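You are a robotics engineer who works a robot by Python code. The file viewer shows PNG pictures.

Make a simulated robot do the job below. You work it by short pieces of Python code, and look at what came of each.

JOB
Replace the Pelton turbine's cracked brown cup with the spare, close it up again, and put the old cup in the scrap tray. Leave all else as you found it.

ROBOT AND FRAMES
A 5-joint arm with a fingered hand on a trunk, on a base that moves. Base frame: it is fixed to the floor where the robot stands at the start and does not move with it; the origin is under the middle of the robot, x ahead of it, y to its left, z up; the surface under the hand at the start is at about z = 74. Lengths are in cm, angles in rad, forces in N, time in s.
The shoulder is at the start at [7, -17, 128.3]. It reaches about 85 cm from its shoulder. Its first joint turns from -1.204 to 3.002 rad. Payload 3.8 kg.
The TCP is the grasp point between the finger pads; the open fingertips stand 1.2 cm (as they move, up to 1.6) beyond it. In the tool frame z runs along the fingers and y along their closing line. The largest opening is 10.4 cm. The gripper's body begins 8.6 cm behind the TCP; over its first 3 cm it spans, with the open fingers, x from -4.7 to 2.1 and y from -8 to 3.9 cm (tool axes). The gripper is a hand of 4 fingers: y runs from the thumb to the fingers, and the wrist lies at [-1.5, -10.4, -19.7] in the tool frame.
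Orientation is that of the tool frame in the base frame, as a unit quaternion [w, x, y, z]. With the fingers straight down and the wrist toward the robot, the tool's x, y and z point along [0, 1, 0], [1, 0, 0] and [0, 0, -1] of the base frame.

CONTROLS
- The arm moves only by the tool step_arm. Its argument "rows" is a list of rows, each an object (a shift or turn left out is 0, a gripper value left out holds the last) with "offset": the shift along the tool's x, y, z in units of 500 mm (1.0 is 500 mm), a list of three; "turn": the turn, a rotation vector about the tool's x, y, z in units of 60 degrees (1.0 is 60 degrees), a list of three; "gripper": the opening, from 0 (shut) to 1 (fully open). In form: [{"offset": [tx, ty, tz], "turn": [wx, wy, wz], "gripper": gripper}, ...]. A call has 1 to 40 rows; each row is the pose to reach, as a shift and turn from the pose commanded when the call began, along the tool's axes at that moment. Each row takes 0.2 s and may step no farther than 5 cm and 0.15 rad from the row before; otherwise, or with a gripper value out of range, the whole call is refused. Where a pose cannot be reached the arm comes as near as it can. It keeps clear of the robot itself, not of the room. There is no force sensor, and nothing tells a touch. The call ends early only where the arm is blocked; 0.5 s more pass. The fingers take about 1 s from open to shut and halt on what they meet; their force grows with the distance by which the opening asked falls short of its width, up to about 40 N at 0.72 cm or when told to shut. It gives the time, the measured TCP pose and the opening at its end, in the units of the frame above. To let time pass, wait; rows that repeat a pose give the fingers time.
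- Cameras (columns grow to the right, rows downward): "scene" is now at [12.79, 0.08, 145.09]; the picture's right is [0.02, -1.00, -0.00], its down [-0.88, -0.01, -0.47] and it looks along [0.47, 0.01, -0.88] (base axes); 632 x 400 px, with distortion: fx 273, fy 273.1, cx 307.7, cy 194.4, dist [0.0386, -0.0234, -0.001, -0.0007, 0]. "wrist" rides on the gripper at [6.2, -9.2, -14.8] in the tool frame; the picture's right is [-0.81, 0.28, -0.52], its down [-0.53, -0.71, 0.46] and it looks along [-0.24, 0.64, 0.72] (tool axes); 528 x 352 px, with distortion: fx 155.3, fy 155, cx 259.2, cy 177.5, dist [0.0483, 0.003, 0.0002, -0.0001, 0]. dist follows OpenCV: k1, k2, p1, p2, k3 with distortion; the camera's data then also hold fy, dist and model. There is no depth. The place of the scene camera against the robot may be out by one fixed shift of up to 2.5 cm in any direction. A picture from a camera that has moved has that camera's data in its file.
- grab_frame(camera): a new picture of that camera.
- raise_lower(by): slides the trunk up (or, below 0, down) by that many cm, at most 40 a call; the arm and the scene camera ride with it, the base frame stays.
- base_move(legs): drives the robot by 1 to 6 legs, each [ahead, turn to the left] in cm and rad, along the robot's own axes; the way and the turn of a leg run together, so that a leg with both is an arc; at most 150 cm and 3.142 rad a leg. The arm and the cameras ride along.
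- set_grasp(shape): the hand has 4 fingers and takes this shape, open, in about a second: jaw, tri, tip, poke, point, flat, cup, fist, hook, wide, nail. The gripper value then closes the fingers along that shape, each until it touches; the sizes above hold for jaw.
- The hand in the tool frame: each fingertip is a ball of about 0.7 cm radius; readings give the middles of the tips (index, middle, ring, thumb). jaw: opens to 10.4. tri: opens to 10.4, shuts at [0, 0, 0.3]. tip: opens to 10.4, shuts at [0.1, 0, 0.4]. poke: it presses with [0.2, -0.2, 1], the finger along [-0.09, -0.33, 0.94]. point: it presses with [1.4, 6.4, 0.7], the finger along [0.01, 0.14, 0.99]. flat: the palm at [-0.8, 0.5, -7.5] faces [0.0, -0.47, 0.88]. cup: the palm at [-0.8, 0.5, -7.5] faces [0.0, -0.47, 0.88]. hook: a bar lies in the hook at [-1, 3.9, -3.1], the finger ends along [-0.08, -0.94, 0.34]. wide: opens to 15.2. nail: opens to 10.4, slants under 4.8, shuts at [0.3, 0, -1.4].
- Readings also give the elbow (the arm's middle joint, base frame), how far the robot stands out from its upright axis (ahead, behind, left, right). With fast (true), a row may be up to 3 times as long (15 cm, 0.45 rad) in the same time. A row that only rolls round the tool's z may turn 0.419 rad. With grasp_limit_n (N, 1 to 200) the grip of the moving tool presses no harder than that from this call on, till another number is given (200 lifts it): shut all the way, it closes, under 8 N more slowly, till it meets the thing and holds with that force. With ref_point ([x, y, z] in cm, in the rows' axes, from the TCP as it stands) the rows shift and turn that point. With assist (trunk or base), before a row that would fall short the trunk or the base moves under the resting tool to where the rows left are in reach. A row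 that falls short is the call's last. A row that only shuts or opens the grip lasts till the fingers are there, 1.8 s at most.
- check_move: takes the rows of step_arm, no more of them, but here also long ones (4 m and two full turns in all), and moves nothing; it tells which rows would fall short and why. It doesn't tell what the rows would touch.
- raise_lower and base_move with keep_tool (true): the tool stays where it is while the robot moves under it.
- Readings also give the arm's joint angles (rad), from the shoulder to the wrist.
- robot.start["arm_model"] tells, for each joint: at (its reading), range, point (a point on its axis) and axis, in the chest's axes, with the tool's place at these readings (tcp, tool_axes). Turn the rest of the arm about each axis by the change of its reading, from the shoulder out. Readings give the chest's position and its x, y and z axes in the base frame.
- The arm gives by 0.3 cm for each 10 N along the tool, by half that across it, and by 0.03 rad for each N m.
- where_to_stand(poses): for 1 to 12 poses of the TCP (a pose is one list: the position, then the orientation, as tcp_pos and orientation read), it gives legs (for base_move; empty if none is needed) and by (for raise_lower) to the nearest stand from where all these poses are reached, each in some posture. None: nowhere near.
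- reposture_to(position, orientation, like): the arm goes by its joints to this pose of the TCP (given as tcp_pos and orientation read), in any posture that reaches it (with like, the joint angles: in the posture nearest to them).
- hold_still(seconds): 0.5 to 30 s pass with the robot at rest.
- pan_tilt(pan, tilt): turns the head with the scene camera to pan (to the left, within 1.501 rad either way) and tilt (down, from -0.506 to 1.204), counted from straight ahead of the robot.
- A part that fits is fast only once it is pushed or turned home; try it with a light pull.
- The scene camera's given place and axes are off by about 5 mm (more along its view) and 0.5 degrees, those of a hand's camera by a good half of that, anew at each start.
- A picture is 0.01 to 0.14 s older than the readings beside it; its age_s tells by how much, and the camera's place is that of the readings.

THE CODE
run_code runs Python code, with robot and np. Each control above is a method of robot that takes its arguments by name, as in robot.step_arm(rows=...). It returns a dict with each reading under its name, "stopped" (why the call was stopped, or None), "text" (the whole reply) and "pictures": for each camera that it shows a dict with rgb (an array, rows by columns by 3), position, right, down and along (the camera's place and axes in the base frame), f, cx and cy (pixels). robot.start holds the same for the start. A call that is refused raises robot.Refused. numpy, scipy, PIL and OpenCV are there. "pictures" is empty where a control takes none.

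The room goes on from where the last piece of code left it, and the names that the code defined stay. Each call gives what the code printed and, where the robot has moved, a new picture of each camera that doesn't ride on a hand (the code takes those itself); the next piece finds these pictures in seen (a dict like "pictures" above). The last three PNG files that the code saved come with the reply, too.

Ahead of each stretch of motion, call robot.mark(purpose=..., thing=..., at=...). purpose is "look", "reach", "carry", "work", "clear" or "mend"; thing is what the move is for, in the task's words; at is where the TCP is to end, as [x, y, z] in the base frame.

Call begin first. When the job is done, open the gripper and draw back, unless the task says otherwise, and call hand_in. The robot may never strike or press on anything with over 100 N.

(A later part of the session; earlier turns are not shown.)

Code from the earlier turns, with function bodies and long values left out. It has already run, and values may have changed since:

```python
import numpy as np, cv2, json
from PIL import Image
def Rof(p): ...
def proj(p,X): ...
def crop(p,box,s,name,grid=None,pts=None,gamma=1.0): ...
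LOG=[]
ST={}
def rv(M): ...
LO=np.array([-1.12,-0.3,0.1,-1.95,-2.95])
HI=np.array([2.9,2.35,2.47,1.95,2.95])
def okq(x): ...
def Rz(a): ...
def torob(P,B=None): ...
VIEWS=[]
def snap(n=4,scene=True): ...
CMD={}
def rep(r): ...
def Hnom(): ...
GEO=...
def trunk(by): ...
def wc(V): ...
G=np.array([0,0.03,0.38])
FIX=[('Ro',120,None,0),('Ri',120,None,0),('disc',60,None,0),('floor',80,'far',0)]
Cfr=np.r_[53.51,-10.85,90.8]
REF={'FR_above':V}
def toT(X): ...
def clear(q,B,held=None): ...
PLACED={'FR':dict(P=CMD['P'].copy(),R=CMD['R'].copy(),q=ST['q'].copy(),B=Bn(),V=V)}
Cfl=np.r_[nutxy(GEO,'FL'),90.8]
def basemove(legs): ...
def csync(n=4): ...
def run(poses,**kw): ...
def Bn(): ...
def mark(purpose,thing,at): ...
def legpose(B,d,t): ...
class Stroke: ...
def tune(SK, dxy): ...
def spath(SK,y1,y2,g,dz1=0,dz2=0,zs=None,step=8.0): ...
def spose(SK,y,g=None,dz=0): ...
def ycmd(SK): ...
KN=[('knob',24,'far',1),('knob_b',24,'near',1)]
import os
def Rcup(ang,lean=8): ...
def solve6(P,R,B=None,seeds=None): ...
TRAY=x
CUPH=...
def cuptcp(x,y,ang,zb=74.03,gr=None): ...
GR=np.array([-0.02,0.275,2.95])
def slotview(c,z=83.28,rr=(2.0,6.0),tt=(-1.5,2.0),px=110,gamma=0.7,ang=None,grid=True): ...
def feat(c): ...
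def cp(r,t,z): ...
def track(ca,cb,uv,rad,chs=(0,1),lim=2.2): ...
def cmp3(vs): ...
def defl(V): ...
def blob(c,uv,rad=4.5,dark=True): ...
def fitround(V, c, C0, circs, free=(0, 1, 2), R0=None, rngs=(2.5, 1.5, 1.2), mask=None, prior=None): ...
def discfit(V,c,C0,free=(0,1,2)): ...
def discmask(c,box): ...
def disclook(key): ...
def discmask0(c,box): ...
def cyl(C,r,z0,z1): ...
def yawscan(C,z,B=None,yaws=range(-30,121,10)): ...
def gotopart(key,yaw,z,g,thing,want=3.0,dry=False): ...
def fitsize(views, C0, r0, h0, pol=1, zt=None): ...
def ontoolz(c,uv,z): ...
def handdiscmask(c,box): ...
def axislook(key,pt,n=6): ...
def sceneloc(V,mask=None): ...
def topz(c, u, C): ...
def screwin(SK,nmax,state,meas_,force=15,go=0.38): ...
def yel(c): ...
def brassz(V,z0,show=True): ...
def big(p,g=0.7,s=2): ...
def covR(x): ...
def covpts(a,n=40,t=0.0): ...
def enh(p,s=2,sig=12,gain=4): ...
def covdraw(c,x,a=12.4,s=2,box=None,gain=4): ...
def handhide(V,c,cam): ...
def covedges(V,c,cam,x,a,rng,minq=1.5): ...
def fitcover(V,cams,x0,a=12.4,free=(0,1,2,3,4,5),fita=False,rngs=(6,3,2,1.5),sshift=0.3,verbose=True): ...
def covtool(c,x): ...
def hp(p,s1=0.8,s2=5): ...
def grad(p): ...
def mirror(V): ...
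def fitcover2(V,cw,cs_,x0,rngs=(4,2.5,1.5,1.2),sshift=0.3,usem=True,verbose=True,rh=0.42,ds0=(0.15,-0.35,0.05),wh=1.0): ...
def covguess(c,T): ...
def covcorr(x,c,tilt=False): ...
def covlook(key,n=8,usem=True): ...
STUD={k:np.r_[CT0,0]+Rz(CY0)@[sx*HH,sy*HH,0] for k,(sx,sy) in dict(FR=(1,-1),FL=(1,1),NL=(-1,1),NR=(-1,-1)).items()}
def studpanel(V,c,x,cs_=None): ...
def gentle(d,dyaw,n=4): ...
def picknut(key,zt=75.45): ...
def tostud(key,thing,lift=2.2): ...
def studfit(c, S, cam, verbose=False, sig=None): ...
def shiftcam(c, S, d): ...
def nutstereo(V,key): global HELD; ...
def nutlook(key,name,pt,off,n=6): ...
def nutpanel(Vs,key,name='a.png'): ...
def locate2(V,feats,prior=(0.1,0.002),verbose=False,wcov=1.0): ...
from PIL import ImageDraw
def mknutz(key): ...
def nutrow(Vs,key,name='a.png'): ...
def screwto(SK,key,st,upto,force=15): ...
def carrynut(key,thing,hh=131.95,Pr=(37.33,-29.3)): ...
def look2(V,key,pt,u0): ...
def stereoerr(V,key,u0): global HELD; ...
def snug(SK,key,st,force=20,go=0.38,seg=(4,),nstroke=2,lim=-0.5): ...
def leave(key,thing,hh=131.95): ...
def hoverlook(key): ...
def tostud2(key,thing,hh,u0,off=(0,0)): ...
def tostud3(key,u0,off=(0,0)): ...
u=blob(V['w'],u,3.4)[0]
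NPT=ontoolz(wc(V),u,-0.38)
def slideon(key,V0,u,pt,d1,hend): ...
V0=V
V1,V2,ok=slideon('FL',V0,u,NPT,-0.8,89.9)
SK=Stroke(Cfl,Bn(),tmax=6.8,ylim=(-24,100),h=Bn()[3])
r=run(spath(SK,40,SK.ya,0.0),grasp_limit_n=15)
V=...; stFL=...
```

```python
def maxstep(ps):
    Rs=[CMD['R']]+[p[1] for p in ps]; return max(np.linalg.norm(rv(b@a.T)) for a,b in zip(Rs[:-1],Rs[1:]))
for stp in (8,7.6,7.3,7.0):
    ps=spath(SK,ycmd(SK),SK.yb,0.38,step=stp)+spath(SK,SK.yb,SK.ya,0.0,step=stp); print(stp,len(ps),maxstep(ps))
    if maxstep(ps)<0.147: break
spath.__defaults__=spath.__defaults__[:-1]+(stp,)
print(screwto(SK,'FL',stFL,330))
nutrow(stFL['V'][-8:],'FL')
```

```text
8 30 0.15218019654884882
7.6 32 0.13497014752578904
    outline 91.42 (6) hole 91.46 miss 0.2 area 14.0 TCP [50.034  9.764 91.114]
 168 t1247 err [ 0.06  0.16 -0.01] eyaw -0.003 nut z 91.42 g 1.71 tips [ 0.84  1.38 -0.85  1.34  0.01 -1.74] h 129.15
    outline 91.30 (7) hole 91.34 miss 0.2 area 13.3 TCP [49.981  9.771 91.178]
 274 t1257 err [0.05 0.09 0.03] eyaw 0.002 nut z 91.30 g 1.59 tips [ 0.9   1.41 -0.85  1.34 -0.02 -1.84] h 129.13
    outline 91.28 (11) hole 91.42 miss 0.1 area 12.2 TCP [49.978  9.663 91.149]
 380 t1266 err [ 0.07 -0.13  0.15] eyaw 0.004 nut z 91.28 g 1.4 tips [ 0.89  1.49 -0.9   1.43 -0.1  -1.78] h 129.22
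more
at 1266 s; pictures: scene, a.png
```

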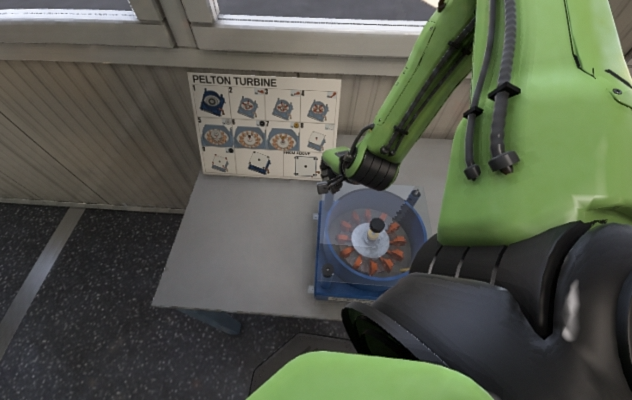

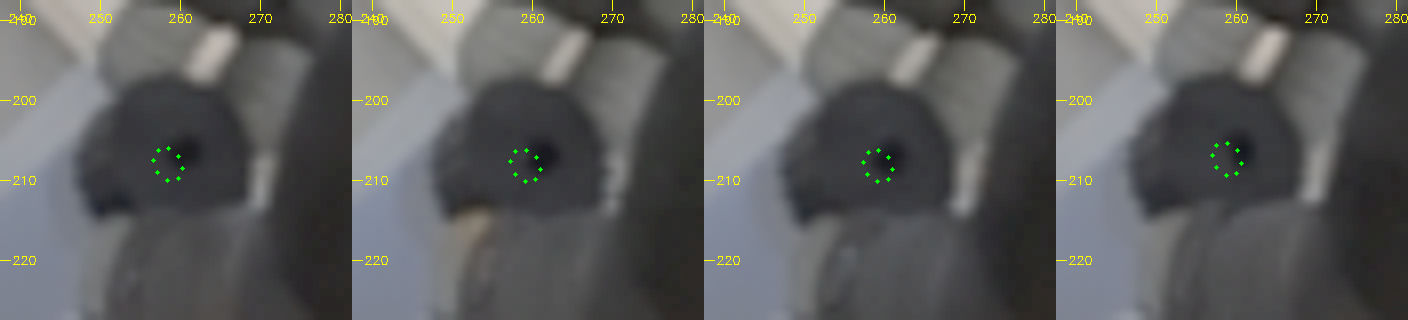

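```python
def screwto(SK,key,st,upto,force=15):
    f=mknutz(key)
    while st['tot']<upto:
        s=screwin(SK,1,st,f,force=force)
        if s!='more': return s
        ey=rv(ST['R']@CMD['R'].T)[2]
        if abs(ST['tips'][3,0])>0.4 or ey>0.009 or ST['g']<1.15 or np.linalg.norm((ST['P']-CMD['P'])[:2])>0.4: return 'seat?'
    return 'more'
print(screwto(SK,'FL',stFL,1080))
nutrow(stFL['V'][-8:],'FL')
```

```text
outline 91.30 (7) hole 91.30 miss 0.2 area 12.7 TCP [50.005  9.702 91.156]
 486 t1275 err [ 0.09 -0.08  0.12] eyaw -0.000 nut z 91.30 g 1.55 tips [ 0.82  1.49 -0.98  1.39  0.18 -1.75] h 129.11
    outline 91.24 (11) hole 91.26 miss 0.1 area 13.3 TCP [50.015  9.718 91.13 ]
 592 t1285 err [ 0.12 -0.08  0.11] eyaw 0.002 nut z 91.24 g 1.6 tips [ 1.02  1.35 -0.84  1.4   0.   -1.87] h 129.2
    outline 91.23 (9) hole 91.48 miss 0.0 area 6.4 TCP [50.001  9.68  91.14 ]
 698 t1294 err [ 0.1  -0.12  0.1 ] eyaw -0.003 nut z 91.23 g 1.75 tips [ 0.95  1.56 -0.9   1.43  0.04 -1.71] h 129.24
    outline 91.19 (9) hole 91.45 miss 0.2 area 7.1 TCP [49.985  9.719 91.117]
 804 t1304 err [-0.08 -0.01  0.08] eyaw -0.005 nut z 91.19 g 1.81 tips [ 0.95  1.56 -0.9   1.43 -0.06 -1.67] h 129.16
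    outline 91.14 (9) hole 91.49 miss 0.2 area 5.2 TCP [50.011  9.742 91.158]
 910 t1313 err [-0.06  0.02  0.11] eyaw -0.005 nut z 91.14 g 1.54 tips [ 0.9   1.47 -0.9   1.4   0.01 -1.84] h 129.13
    outline 91.09 (9) hole 91.45 miss 1.1 area 5.5 TCP [49.959  9.698 91.118]
1016 t1323 err [-0.09 -0.04  0.07] eyaw -0.003 nut z 91.09 g 1.88 tips [ 0.92  1.53 -0.91  1.45  0.01 -1.7 ] h 129.28
    outline 91.04 (10) hole 90.89 miss 0.2 area 19.0 TCP [49.931  9.762 91.152]
1122 t1332 err [-0.11  0.02  0.1 ] eyaw -0.000 nut z 91.04 g 1.68 tips [ 0.95  1.38 -0.91  1.53 -0.12 -1.73] h 129.19
more
at 1332 s; pictures: scene, a.png
```

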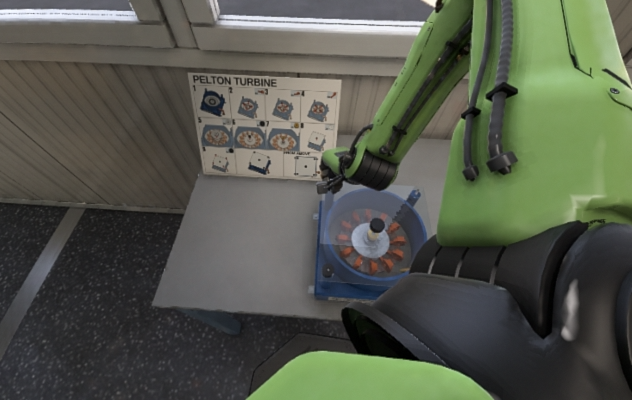

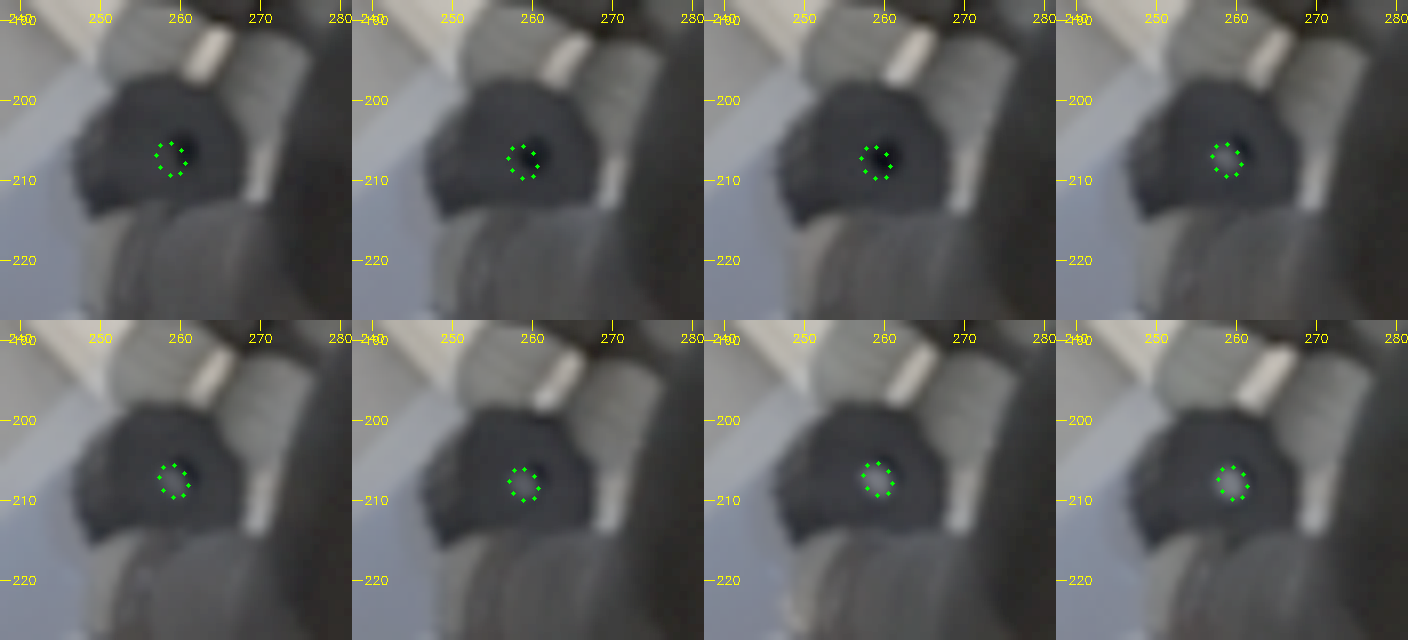

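```python
def snug(SK,key,st,force=20,go=0.38,seg=(4,),nstroke=2):
    for k in range(nstroke):
        ps=spath(SK,SK.yb,SK.ya,0.0); n=len(ps); parts=np.array_split(np.arange(n),seg[min(k,len(seg)-1)])
        pre=[(CMD['P'],CMD['R'],go)]+spath(SK,ycmd(SK),SK.yb,go)+[spose(SK,SK.yb,0.0)]; y0=SK.yb
        for j,ix in enumerate(parts):
            r=run((pre if j==0 else [])+[ps[i] for i in ix],grasp_limit_n=force)
            if r is None: return 'refused'
            LOG[-1]['loaded']=True; y=ycmd(SK); st['tot']+=y0-y; y0=y
            print('%4d t%.0f yaw %.0f err'%(st['tot'],ST['t'],y),r['e'].round(2),'eyaw %.3f'%r['er'][2],'g',ST['g'],'tips',ST['tips'][[0,1,3],:2].ravel())
            if r['short']: return 'short'
            if abs(ST['tips'][3,0])>0.4 or ST['g']<1.15 or np.linalg.norm(r['e'][:2])>0.33 or abs(ST['tips'][0,1]-ST['tips'][1,1])>0.45:
                V=snap(4,scene=False); st['V'].append(V); locate2(V,FIX+KN); return 'seat'
        V=snap(4,scene=False); st['V'].append(V); locate2(V,FIX+KN)
    return 'more'
print(snug(SK,'FL',stFL,seg=(2,4)))
nutrow(stFL['V'][-4:],'FL')
```

```text
1174 t1339 yaw 31 err [-0.26  0.03  0.19] eyaw 0.001 g 1.57 tips [ 0.91  1.19 -0.91  1.53 -0.39 -1.68]
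1228 t1342 yaw -22 err [0.07 0.6  0.3 ] eyaw 0.001 g 0.76 tips [ 0.89  0.79 -0.81  1.28  1.38  0.05]
seat
at 1342 s; pictures: scene, a.png
```

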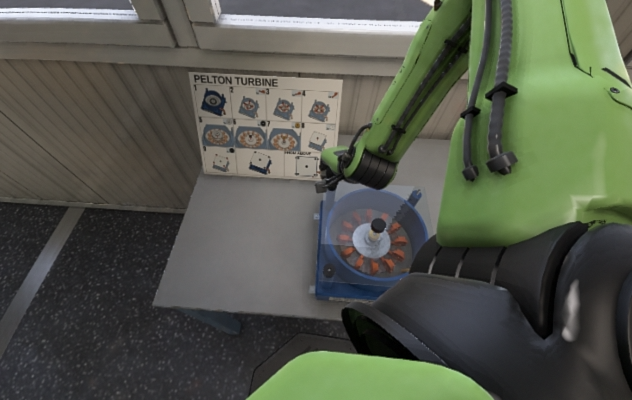

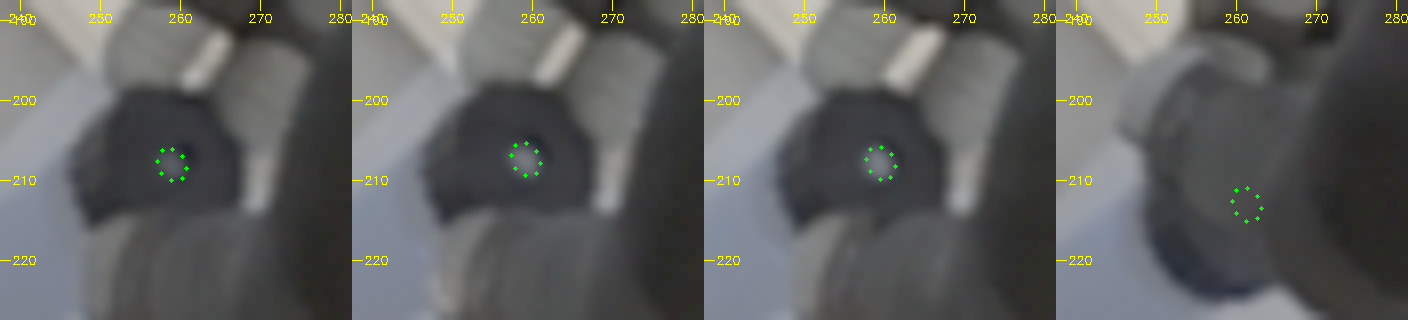

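```python
V0,V,r=leave('FL','far left thumb nut',hh=132.4)
T=[]
for W_ in [VIEWS[29],V0,V]:
    crop(W_['w'],(232,188,276,232),10,'_t.png',10,gamma=0.55); T.append(np.array(Image.open('_t.png')))
os.remove('_t.png'); Image.fromarray(np.hstack(T)).save('a.png')
print(GR,CUPH,TRAY,PLACED['old'])
```

```text
t 1344.3 P [49.98  9.73 91.07] yaw 29.1 err [-0.043 -0.039 -0.096] [-0.004  0.003  0.002] q [-1.115  2.246  2.299 -1.012  2.583] h 129.19 g 4.11
t 1345.3 P [50.09  9.84 94.23] yaw 29.1 err [ 0.067  0.071 -0.136] [0.    0.002 0.002] q [-1.11   2.241  2.3   -1.011  2.576] h 132.23 g 4.11
    outline 91.11 (30) hole 91.51 miss 1.2 area 7.7 TCP [49.889  9.665 90.983]
    outline 91.14 (31) hole 91.58 miss 0.0 area 6.4 TCP [49.98   9.702 94.17 ]
[-0.02   0.275  2.95 ] [[ 3.952 -0.297  1.641  0.85 ]
 [ 2.314 -0.287  1.84   0.65 ]
 [ 0.195 -0.004  1.795  1.15 ]
 [-0.959 -0.268  1.432  0.8  ]] [ 86.118 -38.066   0.149   5.584   6.898   2.598] {'P': array([ 66.17, -22.79,  76.65]), 'R': array([[-0.859,  0.5  ,  0.106],
       [ 0.496,  0.866, -0.061],
       [-0.122,  0.   , -0.992]]), 'q': array([-0.918,  1.607,  1.276,  0.283,  1.421]), 'B': array([ -4.674, -13.514,   0.905, 118.65 ]), 'V': {'w': {'position': array([ 54.72, -26.67,  90.75]), 'right': array([ 0.779, -0.131,  0.613]), 'down': array([ 0.149, -0.911, -0.385]), 'along': array([ 0.609,  0.391, -0.691]), 'f': 155.3, 'cx': 259.2, 'cy': 177.5, 'fy': 155.0, 'dist': array([ 0.048,  0.003,  0.   , -0.   ,  0.   ]), 'model': 'radial', 'age_s': 0.036, 'rgb': array([[[ 39,  66, 108],
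        [ 38,  65, 108],
        [ 38,  65, 107],
        ...,
        [ 52,  51,  46],
        [ 44,  44,  39],
        [ 40,  40,  35]],

       [[ 41,  67, 109],
        [ 40,  67, 108],
        [ 39,  66, 108],
        ...,
        [ 66,  65,  59],
        [ 52,  52,  46],
        [ 44,  43,  38]],

       [[ 46,  71, 112],
        [ 44,  69, 110],
        [ 42,  68, 110],
        ...,
        [ 80,  79,  73],
        [ 70,  68,  62],
        [ 57,  56,  50]],

       ...,

       [[172, 171, 168],
        [221, 220, 219],
        [250, 250, 250],
        ...,
        [ 16,  15,  15],
        [ 16,  15,  15],
        [ 16,  15,  16]],

       [[130, 127, 123],
        [168, 166, 164],
        [226, 226, 225],
        ...,
        [ 17,  16,  16],
        [ 17,  16,  16],
        [ 16,  15,  15]],

       [[123, 120, 114],
        [139, 137, 133],
        [193, 192, 190],
        ...,
        [ 17,  16,  16],
        [ 17,  16,  15],
        [ 17,  15,  15]]], shape=(352, 528, 3), dtype=uint8)}, 's': {'position': array([  6.66,  -7.48, 136.22]), 'right': array([ 0.252, -0.968, -0.   ]), 'down': array([-0.815, -0.212, -0.54 ]), 'along': array([ 0.522,  0.136, -0.842]), 'f': 273.0, 'cx': 307.7, 'cy': 194.4, 'fy': 273.1, 'dist': array([ 0.039, -0.023, -0.001, -0.001,  0.   ]), 'model': 'radial', 'age_s': 0.049, 'rgb': array([[[100,  92,  80],
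        [100,  91,  80],
        [ 99,  91,  80],
        ...,
        [119, 111, 100],
        [117, 109,  99],
        [116, 108,  97]],

       [[102,  93,  82],
        [101,  92,  81],
        [100,  92,  81],
        ...,
        [116, 109,  98],
        [115, 108,  98],
        [115, 107,  97]],

       [[102,  93,  82],
        [102,  94,  83],
        [102,  93,  82],
        ...,
        [116, 110,  99],
        [114, 107,  97],
        [113, 105,  96]],

       ...,

       [[ 49,  49,  54],
        [ 48,  49,  53],
        [ 48,  48,  53],
        ...,
        [ 44,  41,  36],
        [ 44,  41,  36],
        [ 42,  39,  35]],

       [[ 48,  48,  52],
        [ 48,  48,  52],
        [ 47,  47,  52],
        ...,
        [ 44,  40,  36],
        [ 44,  41,  36],
        [ 42,  39,  34]],

       [[ 46,  46,  50],
        [ 47,  47,  51],
        [ 47,  47,  52],
        ...,
        [ 45,  42,  37],
        [ 44,  41,  36],
        [ 42,  39,  34]]], shape=(400, 632, 3), dtype=uint8)}, 'P': array([ 66.06, -22.87,  76.59]), 'R': array([[-0.859,  0.501,  0.105],
       [ 0.497,  0.865, -0.061],
       [-0.122, -0.   , -0.993]]), 'tips': array([[ 0.84,  2.14,  0.41],
       [-0.93,  2.03,  0.38],
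       [-2.42, -0.76, -5.59],
       [ 0.02, -2.22,  0.35]]), 'q': array([-0.918,  1.607,  1.276,  0.283,  1.421]), 'B': array([ -4.65 , -13.59 ,   0.905, 118.71 ]), 'g': 2.79}, 'C': array([ 66.25, -22.85,  77.3 ]), 'hh': 1.2, 'rad': 1.3}
at 1345 s; pictures: scene, a.png
```

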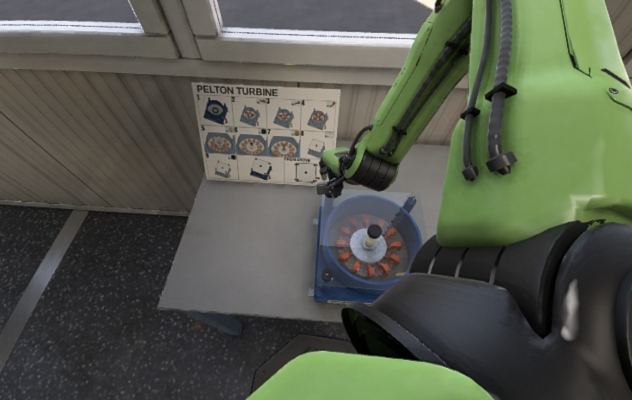

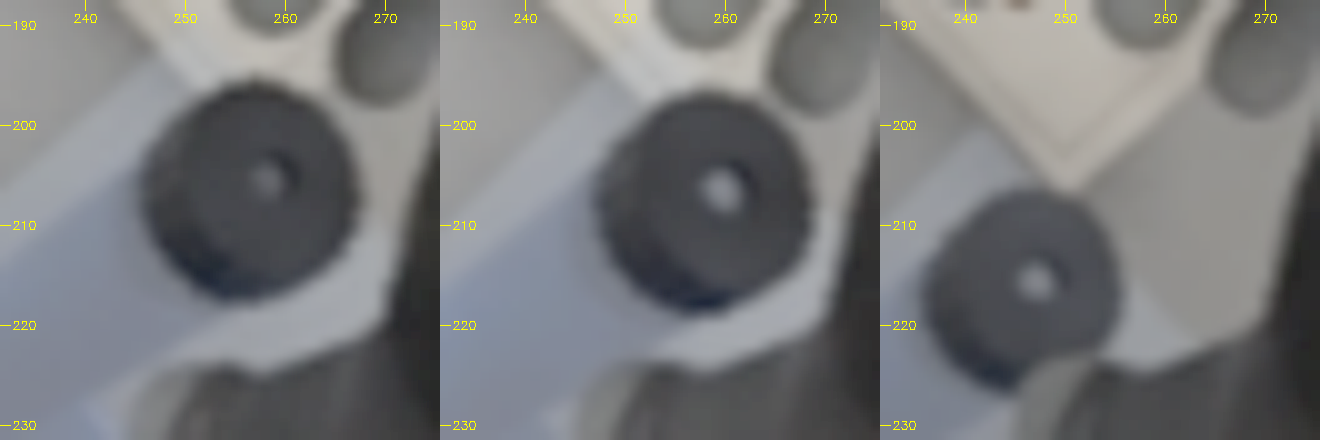

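```python
def fromT(u): return Rz(GEO['ang'])@np.r_[u[:2],0]+[GEO['cx'],GEO['cy'],0]
def standfor(Ux,Uy,ang=-39.9):
    p=fromT([Ux,Uy]); d=STUD['FR'][:2]-p[:2]; return np.array([p[0],p[1],np.arctan2(d[1],d[0])-np.radians(ang),132.3]),np.linalg.norm(d)
print('FR nut from here'); yawscan(PLACED['FR']['C'],75.45,Bn(),range(10,70,10))
SEEDS=[np.r_[-0.9,1.9,2.1,-0.1,1.3,38],np.r_[-0.95,1.4,1.4,0.4,1.1,48],np.r_[-0.95,1.9,1.5,0.5,1.2,35],np.r_[-0.9,1.1,1.3,0.2,1.1,53],np.r_[-0.9,1.9,1.2,0.8,1.2,30],np.r_[-0.7,1.7,0.6,0.6,1.2,30],np.r_[-0.5,1.4,0.8,0.2,1.2,35]]
for Uy in (-6,-11,-15):
    B,d=standfor(-40.6,Uy); print('== stand',B,d)
    print(' FR nut'); yawscan(PLACED['FR']['C'],75.45,B,range(10,90,15))
    for lean in (7,15,25,35):
        S=[s for s in solve6(cuptcp(66.3,-22.85,-31),Rcup(-31,lean),B,SEEDS) if okq(s)]; print('  cup pick lean',lean,[s.round(2).tolist() for s in S])
    for lean in (15,25,35):
        for ang in (-15,-30,-45):
            S=[s for s in solve6(cuptcp(84.8,-37.0,ang,74.3),Rcup(ang,lean),B,SEEDS) if okq(s)]
            if S: print('  tray lean',lean,'ang',ang,[s.round(2).tolist() for s in S])
print(LO,HI)
```

```text
FR nut from here
== stand [  2.389 -14.91    0.775 132.3  ] 51.258155631323476
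 FR nut
  yaw 10 [[-0.34, 0.52, 0.19, 0.64, 0.9, 147.89]]
  yaw 25 [[-0.67, 0.63, 0.71, 0.52, 0.87, 143.45]]
  yaw 40 [[-0.88, 0.76, 0.95, 0.55, 0.82, 138.25]]
  yaw 55 [[-1.02, 0.89, 1.06, 0.65, 0.74, 134.03]]
  cup pick lean 7 [[-0.91, 1.7, 1.62, 0.01, 1.43, 118.61]]
  cup pick lean 15 [[-0.89, 1.67, 1.72, -0.2, 1.31, 118.74]]
  cup pick lean 25 [[-0.83, 1.6, 1.84, -0.45, 1.12, 117.91]]
  cup pick lean 35 [[-0.71, 1.43, 1.94, -0.67, 0.83, 116.61]]
  tray lean 15 ang -30 [[-0.9, 1.91, 0.59, 0.94, 1.54, 97.05]]
  tray lean 15 ang -45 [[-0.97, 1.88, 0.81, 0.55, 1.72, 104.74]]
  tray lean 25 ang -15 [[-0.8, 1.84, 0.68, 0.91, 1.17, 98.25]]
  tray lean 25 ang -30 [[-0.86, 1.81, 0.89, 0.51, 1.33, 105.08]]
  tray lean 25 ang -45 [[-0.98, 1.86, 1.0, 0.22, 1.59, 108.52]]
  tray lean 35 ang -15 [[-0.73, 1.71, 0.92, 0.56, 0.92, 104.61]]
  tray lean 35 ang -30 [[-0.79, 1.72, 1.07, 0.21, 1.12, 107.83]]
  tray lean 35 ang -45 [[-0.96, 1.83, 1.15, -0.07, 1.46, 109.69]]
== stand [  3.215 -19.841   0.873 132.3  ] 51.06550841838475
 FR nut
  yaw 25 [[-0.46, 0.49, 0.34, 0.66, 0.78, 148.2]]
  yaw 40 [[-0.78, 0.62, 0.85, 0.54, 0.75, 142.59]]
  yaw 55 [[-0.98, 0.76, 1.07, 0.58, 0.69, 137.31]]
  cup pick lean 7 [[-0.92, 1.64, 1.67, -0.1, 1.44, 120.21]]
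  cup pick lean 15 [[-0.89, 1.61, 1.77, -0.31, 1.33, 120.03]]
  cup pick lean 25 [[-0.83, 1.54, 1.88, -0.56, 1.14, 118.87]]
  cup pick lean 35 [[-0.68, 1.33, 1.97, -0.78, 0.79, 117.76], [-0.4, 0.81, 1.66, -0.61, 0.22, 128.1]]
  tray lean 15 ang -15 [[-0.87, 1.83, 0.56, 1.08, 1.33, 98.87]]
  tray lean 15 ang -30 [[-0.91, 1.77, 0.8, 0.67, 1.47, 106.7]]
  tray lean 15 ang -45 [[-0.98, 1.78, 0.93, 0.37, 1.7, 110.46]]
  tray lean 25 ang -15 [[-0.82, 1.69, 0.85, 0.67, 1.09, 107.3]]
  tray lean 25 ang -30 [[-0.87, 1.69, 1.0, 0.34, 1.28, 110.81]]
  tray lean 25 ang -45 [[-0.99, 1.77, 1.09, 0.07, 1.58, 112.71]]
  tray lean 35 ang -15 [[-0.72, 1.57, 1.0, 0.41, 0.85, 111.05]]
  tray lean 35 ang -30 [[-0.78, 1.6, 1.14, 0.07, 1.07, 112.6]]
  tray lean 35 ang -45 [[-0.97, 1.75, 1.22, -0.2, 1.46, 113.13]]
== stand [  3.876 -23.786   0.951 132.3  ] 51.26320566518094
 FR nut
  yaw 40 [[-0.66, 0.51, 0.67, 0.58, 0.69, 146.39]]
  yaw 55 [[-0.93, 0.66, 1.05, 0.53, 0.65, 140.02]]
  yaw 70 [[-1.1, 0.8, 1.22, 0.58, 0.57, 135.22]]
  cup pick lean 7 [[-0.92, 1.6, 1.7, -0.18, 1.46, 121.15]]
  cup pick lean 15 [[-0.9, 1.58, 1.8, -0.39, 1.35, 120.73]]
  cup pick lean 25 [[-0.84, 1.52, 1.91, -0.64, 1.18, 119.29]]
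  cup pick lean 35 [[-0.63, 1.21, 1.97, -0.85, 0.71, 119.12], [-0.6, 1.15, 1.94, -0.84, 0.64, 120.05]]
  tray lean 15 ang -15 [[-0.88, 1.71, 0.72, 0.87, 1.27, 106.45]]
  tray lean 15 ang -30 [[-0.91, 1.68, 0.88, 0.54, 1.45, 111.13]]
  tray lean 15 ang -45 [[-0.99, 1.71, 1.0, 0.26, 1.69, 113.73]]
  tray lean 25 ang -15 [[-0.82, 1.6, 0.91, 0.55, 1.05, 111.81]]
  tray lean 25 ang -30 [[-0.87, 1.61, 1.05, 0.24, 1.26, 114.21]]
  tray lean 25 ang -45 [[-1.0, 1.71, 1.14, -0.02, 1.59, 115.27]]
  tray lean 35 ang -15 [[-0.71, 1.47, 1.04, 0.31, 0.8, 114.99]]
  tray lean 35 ang -30 [[-0.77, 1.51, 1.18, -0.01, 1.03, 115.69]]
  tray lean 35 ang -45 [[-0.99, 1.7, 1.26, -0.28, 1.47, 115.29]]
[-1.12 -0.3   0.1  -1.95 -2.95] [2.9  2.4  2.47 1.95 2.95]
at 1345 s; pictures: none, as the robot has not moved
```

```python
res=[]
for i,W_ in enumerate(VIEWS):
    c=W_['w']; B=W_['B']; X=np.array([[B[0],B[1],z] for z in np.arange(20,B[3],5)]); d=(X-c['position'])@c['along']; 
    Y=(X-c['position'])@Rof(c).T; uv=np.c_[259+155*Y[:,0]/np.maximum(d,1e-3),177+155*Y[:,1]/np.maximum(d,1e-3)]
    k=(d>3)&(uv[:,0]>0)&(uv[:,0]<528)&(uv[:,1]>0)&(uv[:,1]<352)
    if k.any(): res.append((i,round(float(X[k,2].max())),round(float(B[3]-X[k,2].max()))))
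res.sort(key=lambda t:t[2]); print(res[:30])
print(robot.start['text'][:1500] if 'text' in robot.start else robot.start.keys())
```

```text
[(59, 90, 42), (64, 85, 43), (65, 85, 43), (66, 85, 43), (67, 85, 43), (68, 85, 43), (69, 85, 43), (70, 85, 43), (71, 85, 43), (72, 85, 43), (74, 85, 43), (49, 85, 44), (50, 85, 44), (51, 85, 44), (52, 85, 44), (53, 85, 44), (54, 85, 44), (55, 85, 44), (56, 85, 44), (57, 85, 44), (58, 85, 44), (73, 85, 44), (89, 80, 45), (90, 80, 45), (91, 80, 45), (92, 80, 45), (93, 80, 45), (94, 80, 45), (95, 80, 45), (96, 80, 45)]
clock: 0.0
tcp_pos: [44.89, -42.45, 90.28]
orientation: [0.001, 0.707, 0.707, 0.0]
gripper_width: 10.37
shape: jaw
fingertips: [[0.57, 5.78, 0.28], [-1.12, 5.9, 0.37], [-2.78, 5.94, 0.03], [-0.05, -5.88, 0.16]]
joint angles: [-0.925, 1.958, 0.0, 1.845, 0.0, -0.274, 1.958]
elbow: [19.17, -48.49, 133.62]
trunk travel left (down, up): [-73.5, 20.5]
robot x, y, heading: [0.07, -0.09, -0.005]
stands out: [52.5, 27.2, 30.9, 55.5]
chest position: [-0.05, -0.06, 128.3]
chest axes: [[1.0, 0.0, 0.0], [0.0, 1.0, 0.0003], [0.0, -0.0003, 1.0]]
head pan, tilt: [0.016, 1.08]
at 1345 s; pictures: none, as the robot has not moved
```

```python
T=[]
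for i in (59,64,49,92):
    W_=VIEWS[i]; c=W_['w']; B=W_['B']; im=Image.fromarray((255*(c['rgb']/255.)**0.6).astype(np.uint8)).resize((792,528),Image.LANCZOS); d=ImageDraw.Draw(im)
    for z in range(0,110,10):
        for f,col in ((0,(0,255,0)),(15,(255,0,0))):
            X=np.array([[B[0]+f*np.cos(B[2]),B[1]+f*np.sin(B[2]),z]])
            if (X[0]-c['position'])@c['along']>3:
                u=proj(c,X)[0]*1.5; d.ellipse([u[0]-2,u[1]-2,u[0]+2,u[1]+2],fill=col); d.text((u[0]+4,u[1]),str(z),fill=col)
    T.append(np.array(im)); print(i,B,c['position'])
Image.fromarray(np.vstack([np.hstack(T[:2]),np.hstack(T[2:])])).save('a.png')
```

```text
59 [-10.64  -19.05    1.233 131.92 ] [ 36.24  -1.14 110.19]
64 [-13.52  -23.97    0.871 128.42 ] [ 35.73 -24.2  106.71]
49 [-10.69  -18.99    1.233 128.72 ] [ 36.16  -1.16 106.73]
92 [ -4.62  -13.4     0.905 125.06 ] [ 45.09 -12.01 102.93]
at 1345 s; pictures: a.png
```

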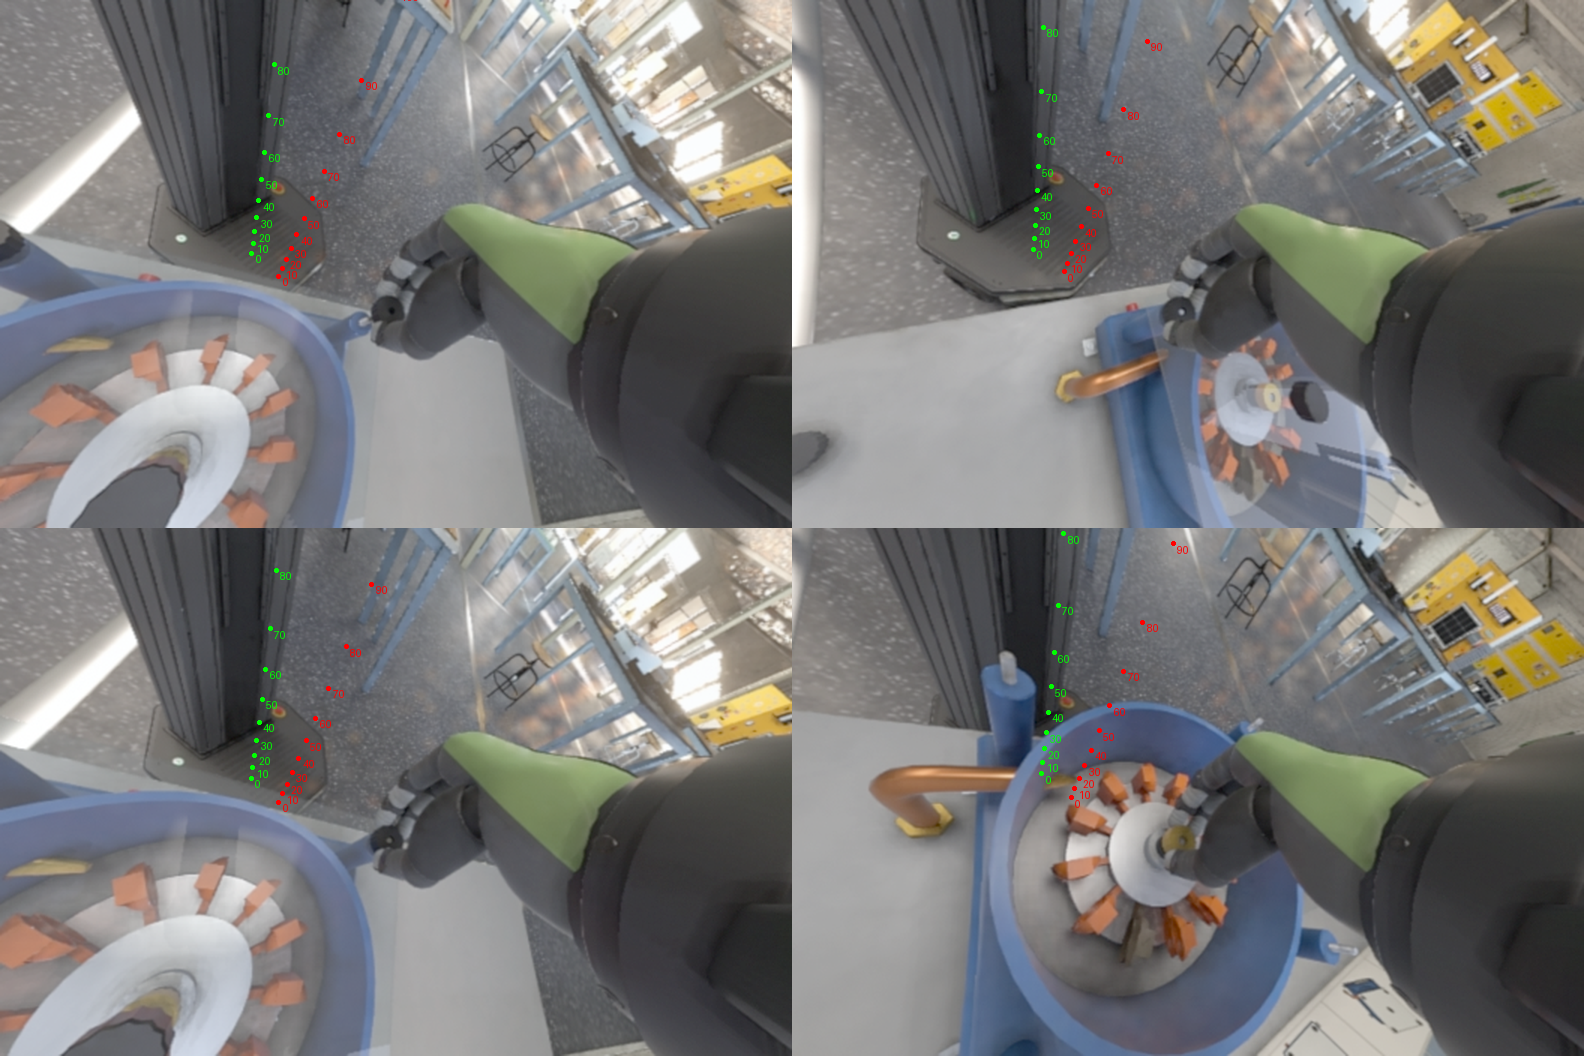

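```python
BF,d=standfor(-40.6,-12); print(BF,d); yawscan(PLACED['FR']['C'],75.45,BF,range(50,76,4))
def sidelegs(Bt):
    B=Bn(); d=Bt[:2]-B[:2]; hd=np.arctan2(-d[1],-d[0]); return [[0.0,float(hd-B[2])],[-float(np.linalg.norm(d)),0.0],[0.0,float(Bt[2]-hd)]]
legs=sidelegs(BF); print(legs)
B=Bn(); B[3]=138.5
for lg in legs:
    print(min(clear(ST['q'],legpose(B,lg[0]*s,lg[1]*s)).min() for s in np.linspace(0,1,15))); B=legpose(B,*lg)
print(B)
S0=Stroke(Cfr,BF,tmax=6.8); print(S0.h,S0.ya,S0.yb)
```

```text
[  3.38  -20.827   0.892 132.3  ] 51.08565039508406
  yaw 50 [[-0.91, 0.69, 1.01, 0.55, 0.7, 139.66]]
  yaw 54 [[-0.96, 0.72, 1.06, 0.56, 0.68, 138.3]]
  yaw 58 [[-1.0, 0.76, 1.1, 0.58, 0.66, 137.04]]
  yaw 62 [[-1.05, 0.8, 1.13, 0.6, 0.64, 135.87]]
  yaw 66 [[-1.08, 0.84, 1.16, 0.62, 0.62, 134.78]]
  yaw 70 [[-1.12, 0.87, 1.19, 0.64, 0.59, 133.76]]
[[0.0, 0.8411737601170992], [-21.200261046122076, 0.0], [0.0, -0.8378954239686003]]
7.973006473384156
14.713851865983008
7.997906401205753
[  3.38  -20.827   0.892 138.5  ]
129.2225439126575 -22 74
at 1345 s; pictures: none, as the robot has not moved
```

```python
mark('reach','far right thumb nut',np.r_[PLACED['FR']['C'][:2],75.45])
r=trunk(138.0-Hnom()); csync(); rep(r)
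r=basemove(legs); rep(r); print(r['text'].split('\n')[-6:])
V=snap(6); REF['FR2_stand']=V; c=locate2(V,FIX+KN,verbose=True); print(V['P'],CMD['P'],toT(np.array([[*Bn()[:2],70.]])),torob(Cfr,Bn()))
r,x=gotopart('FR',62,75.45,0.38,'far right thumb nut',dry=True)
```

```text
t 1346.6 P [49.94  9.78 99.85] yaw 29.1 err [-0.087  0.019 -0.047] [0.001 0.002 0.003] q [-1.112  2.243  2.302 -1.012  2.578] h 137.92 g 4.11
base [  3.59  -20.5     0.904 137.84 ] 51.793859606892866
t 1352.7 P [ 53.34 -10.28  99.92] yaw 29.5 err None None q [-1.114  2.244  2.304 -1.019  2.587] h 137.84 g 4.09
['trunk travel left (down, up): [-83.2, 10.8]', 'robot x, y, heading: [3.48, -20.53, 0.901]', 'stands out: [44.7, 27.2, 30.9, 51.5]', 'chest position: [3.59, -20.5, 137.84]', 'chest axes: [[0.6185, 0.7858, -0.0004], [-0.7858, 0.6185, -0.0001], [0.0002, 0.0004, 1.0]]', 'head pan, tilt: [-0.651, 1.0]']
[('Ro', 66, 0.19), ('Ri', 69, 0.21), ('disc', 56, 0.09), ('floor', 26, 0.21), ('knob', 12, 0.35), ('knob_b', 10, 0.24), ('cov', 86, 0.14)] [ 53.319 -10.21   99.924]
[ 53.34 -10.28  99.92] [ 53.448 -10.3    99.893] [[-40.365 -11.767  70.   ]] [ 38.514 -33.235  90.8  ]
grasp [ 41.856 -50.106  75.45 ] [ -1.041   0.782   1.106   0.617   0.634 136.105] hover 1.8146197503718327
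0 [ 53.4 -10.9  99.5] tilt 2 yaw 29 [-1.11  2.2   2.29 -0.99  2.55] clear 7.1 (2)
4 [ 53.1 -18.6  93.3] tilt 12 yaw 33 [-1.08  1.73  2.08 -0.56  2.09] clear 3.7 (0)
8 [ 52.8 -24.4  89.2] tilt 15 yaw 39 [-1.09  1.51  1.9  -0.29  1.83] clear 7.5 (3)
12 [ 51.9 -31.8  85.5] tilt 15 yaw 44 [-1.11  1.32  1.7  -0.03  1.56] clear 9.6 (1)
16 [ 49.  -42.4  81.7] tilt 12 yaw 52 [-1.12  1.1   1.42  0.29  1.18] clear 6.0 (1)
20 [ 42.5 -50.1  77.7] tilt 1 yaw 61 [-1.05  0.81  1.12  0.6   0.68] clear 1.3 (2)
21 [ 41.9 -50.1  77.3] tilt 0 yaw 62 [-1.04  0.78  1.11  0.62  0.63] clear 1.1 (2)
NOT RUN 1.1189480244866694 22
at 1353 s; pictures: scene
```

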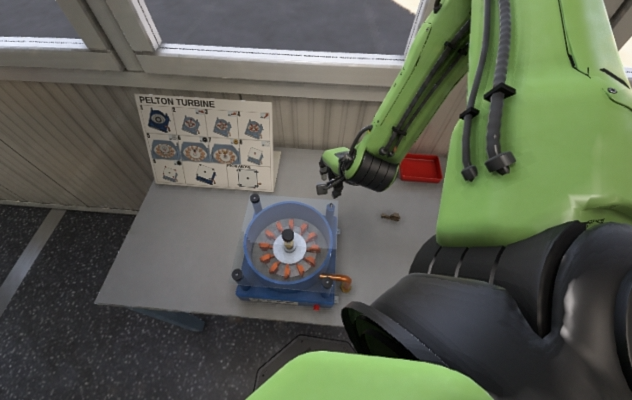

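```python
r,x=gotopart('FR',63.5,75.45,0.38,'far right thumb nut')
V=hoverlook('FR'); print(CMD['P'])
```

```text
grasp [ 41.857 -50.107  75.45 ] [ -1.056   0.796   1.119   0.624   0.625 135.677] hover 2.243330576326599
0 [ 53.4 -10.9  99.5] tilt 2 yaw 29 [-1.11  2.2   2.29 -0.99  2.55] clear 7.1 (2)
4 [ 53.1 -18.6  93.3] tilt 12 yaw 34 [-1.08  1.73  2.08 -0.55  2.09] clear 3.7 (0)
8 [ 53.  -24.4  89.3] tilt 15 yaw 39 [-1.09  1.52  1.9  -0.28  1.82] clear 7.5 (3)
12 [ 52.2 -31.8  85.6] tilt 15 yaw 45 [-1.11  1.33  1.69 -0.01  1.54] clear 9.8 (1)
16 [ 49.2 -42.3  82. ] tilt 11 yaw 54 [-1.12  1.11  1.41  0.31  1.16] clear 6.3 (1)
20 [ 42.5 -50.1  78.1] tilt 1 yaw 63 [-1.07  0.82  1.13  0.61  0.67] clear 1.6 (2)
21 [ 41.9 -50.1  77.7] tilt 0 yaw 63 [-1.06  0.8   1.12  0.62  0.62] clear 1.4 (2)
t 1358.0 P [ 41.71 -49.92  77.48] yaw 63.3 err [-0.147  0.187 -0.018] [ 0.002 -0.    -0.004] q [-1.052  0.792  1.122  0.618  0.625] h 137.95 g 4.09
[ 41.958 -49.894  75.68    0.      0.   ] 35 0.18 in tool [-0.157  0.101  1.9  ] [ 41.774 -49.918  77.58 ]
[ 41.857 -50.107  77.498]
at 1358 s; pictures: scene, a.png
```

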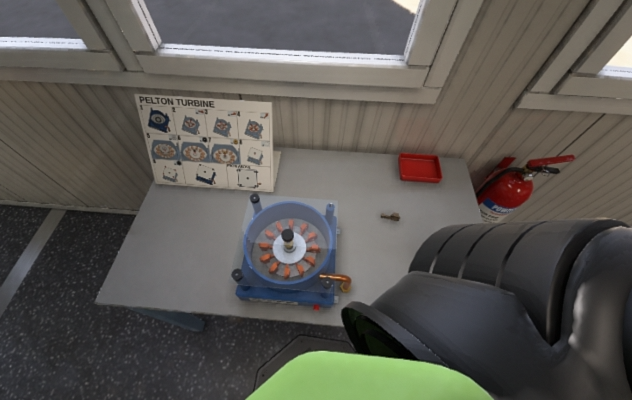

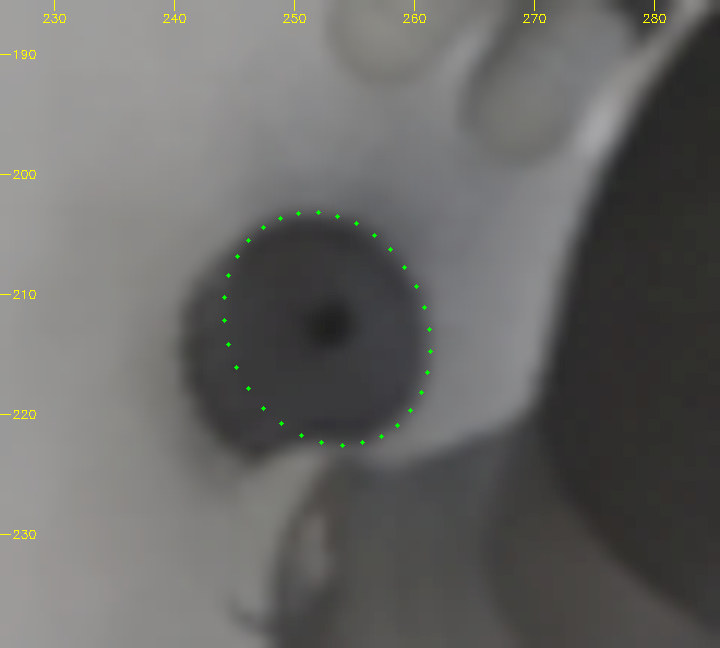

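```python
Va,Vb=picknut('FR',zt=CMD['P'][2]-2.08)
T=[]
for W_ in [Va,Vb,REF['NR2_grip']]:
    crop(W_['w'],(238,188,282,228),10,'_t.png',10,gamma=0.55); T.append(np.array(Image.open('_t.png')))
os.remove('_t.png'); Image.fromarray(np.hstack(T)).save('a.png')
```

```text
t 1359.0 P [ 41.73 -49.98  75.48] yaw 63.3 err [-0.127  0.127  0.062] [-0.    -0.002 -0.004] q [-1.051  0.791  1.117  0.62   0.625] h 135.84 g 4.09
down: in tool [-0.08  0.16 -0.13] [ 41.797 -50.054  75.548] [ 41.73 -49.98  75.48]
t 1361.4 P [ 41.74 -49.98  75.45] yaw 63.3 err [-0.102 -0.007 -0.058] [ 0.004 -0.001 -0.002] q [-1.049  0.791  1.119  0.62   0.625] h 135.83 g 1.8
[ 0.82  1.37  0.36 -0.93  1.54  0.43  0.01 -1.97  0.33]
grip [261.436 207.931] 13.15909090909091 [ 41.813 -50.05   75.517]
at 1361 s; pictures: scene, a.png
```

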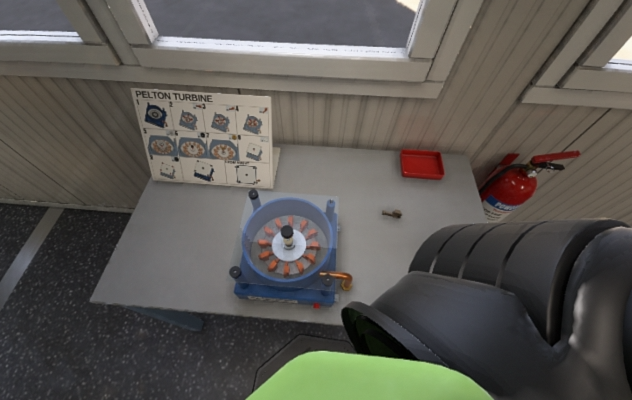

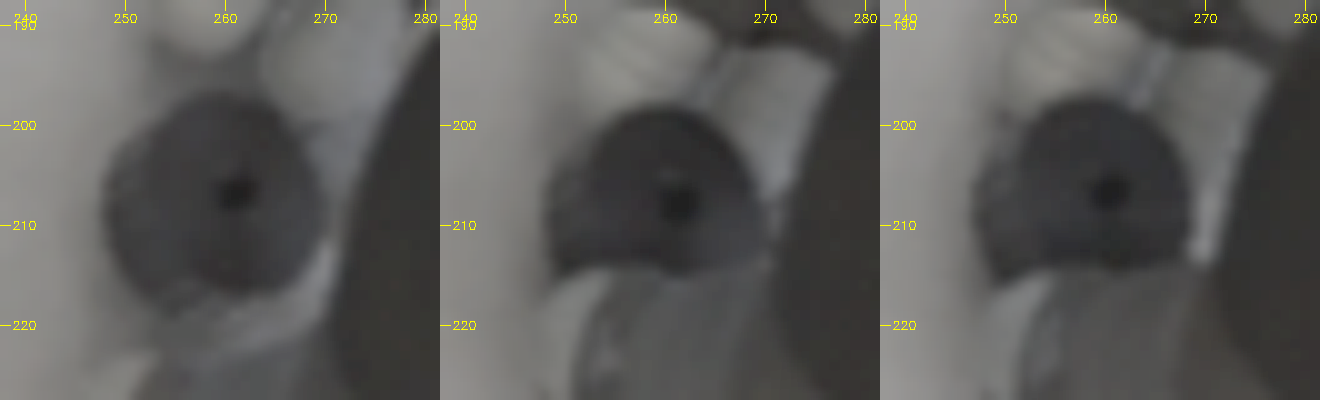

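```python
mark('carry','far right thumb nut',STUD['FR']+[0,0,91.1])
r=trunk(1.5); csync(); rep(r)
V=snap(4,scene=False)
V,u,NPT=tostud3('FR',(261.4,207.5),off=(-0.03,0.0))
print(u,NPT); EA,EB=look2(V,'FR',NPT,u); REF['FR2_high']=V
if np.linalg.norm(EB[:2])<0.6:
    r=trunk(91.55-EB[2]); csync(); rep(r)
    V=snap(8); REF['FR2_hover']=V; u=blob(V['w'],u,3.4)[0]; NPT=ontoolz(wc(V),u,-0.38); print(u,NPT); EA,EB=look2(V,'FR',NPT,u); locate2(V,FIX+KN,verbose=True)
nutpanel([REF['FR2_high'],V,REF['FL2_low']],'FR')
```

```text
t 1362.4 P [ 41.69 -49.98  76.96] yaw 63.4 err [-0.152 -0.007 -0.048] [0.003 0.005 0.   ] q [-1.054  0.794  1.124  0.618  0.627] h 137.27 g 1.8
[261.518 208.032] [-0.078 -0.104 -0.35 ] [-0.913  1.88   1.985  0.004  1.317] 38.821132588352356 TCP z over stud 98.51386741164762
t 1367.3 P [ 53.47 -10.83  98.6 ] yaw 91.7 err [ 0.092 -0.046  0.071] [ 0.006 -0.004 -0.001] q [-0.909  1.869  1.986  0.002  1.307] h 137.39 g 1.79
[261.933 207.838] [-0.107 -0.073 -0.38 ]
A TCP [ 53.476 -10.872  98.412] bottom-stud [ 0.099 -0.048 97.292]
B TCP [ 53.471 -10.867  98.439] bottom-stud [ 0.093 -0.044 97.318]
read [ 53.47 -10.83  98.6 ] hole [261.93 207.84] g 1.79 [ 0.91  1.34  0.27 -0.93  1.54  0.43 -0.1  -1.81  0.17] tilt [0.22 0.35]
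t 1368.5 P [ 53.46 -10.68  92.65] yaw 91.8 err [ 0.082  0.104 -0.111] [ 0.002 -0.004  0.001] q [-0.911  1.878  1.988  0.     1.314] h 131.60 g 1.79
[261.957 207.863] [-0.11  -0.074 -0.38 ]
A TCP [ 53.404 -10.799  92.713] bottom-stud [ 0.032  0.019 91.593]
B TCP [ 53.383 -10.8    92.742] bottom-stud [ 0.011  0.017 91.623]
read [ 53.46 -10.68  92.65] hole [261.96 207.86] g 1.79 [ 0.91  1.34  0.27 -0.93  1.54  0.43 -0.1  -1.81  0.17] tilt [0.23 0.12]
[('Ro', 87, 0.28), ('Ri', 106, 0.18), ('disc', 55, 0.17), ('floor', 29, 0.11), ('knob', 11, 0.3), ('knob_b', 10, 0.26), ('cov', 139, 0.41)] [ 53.383 -10.8    92.742]
at 1369 s; pictures: scene, a.png
```

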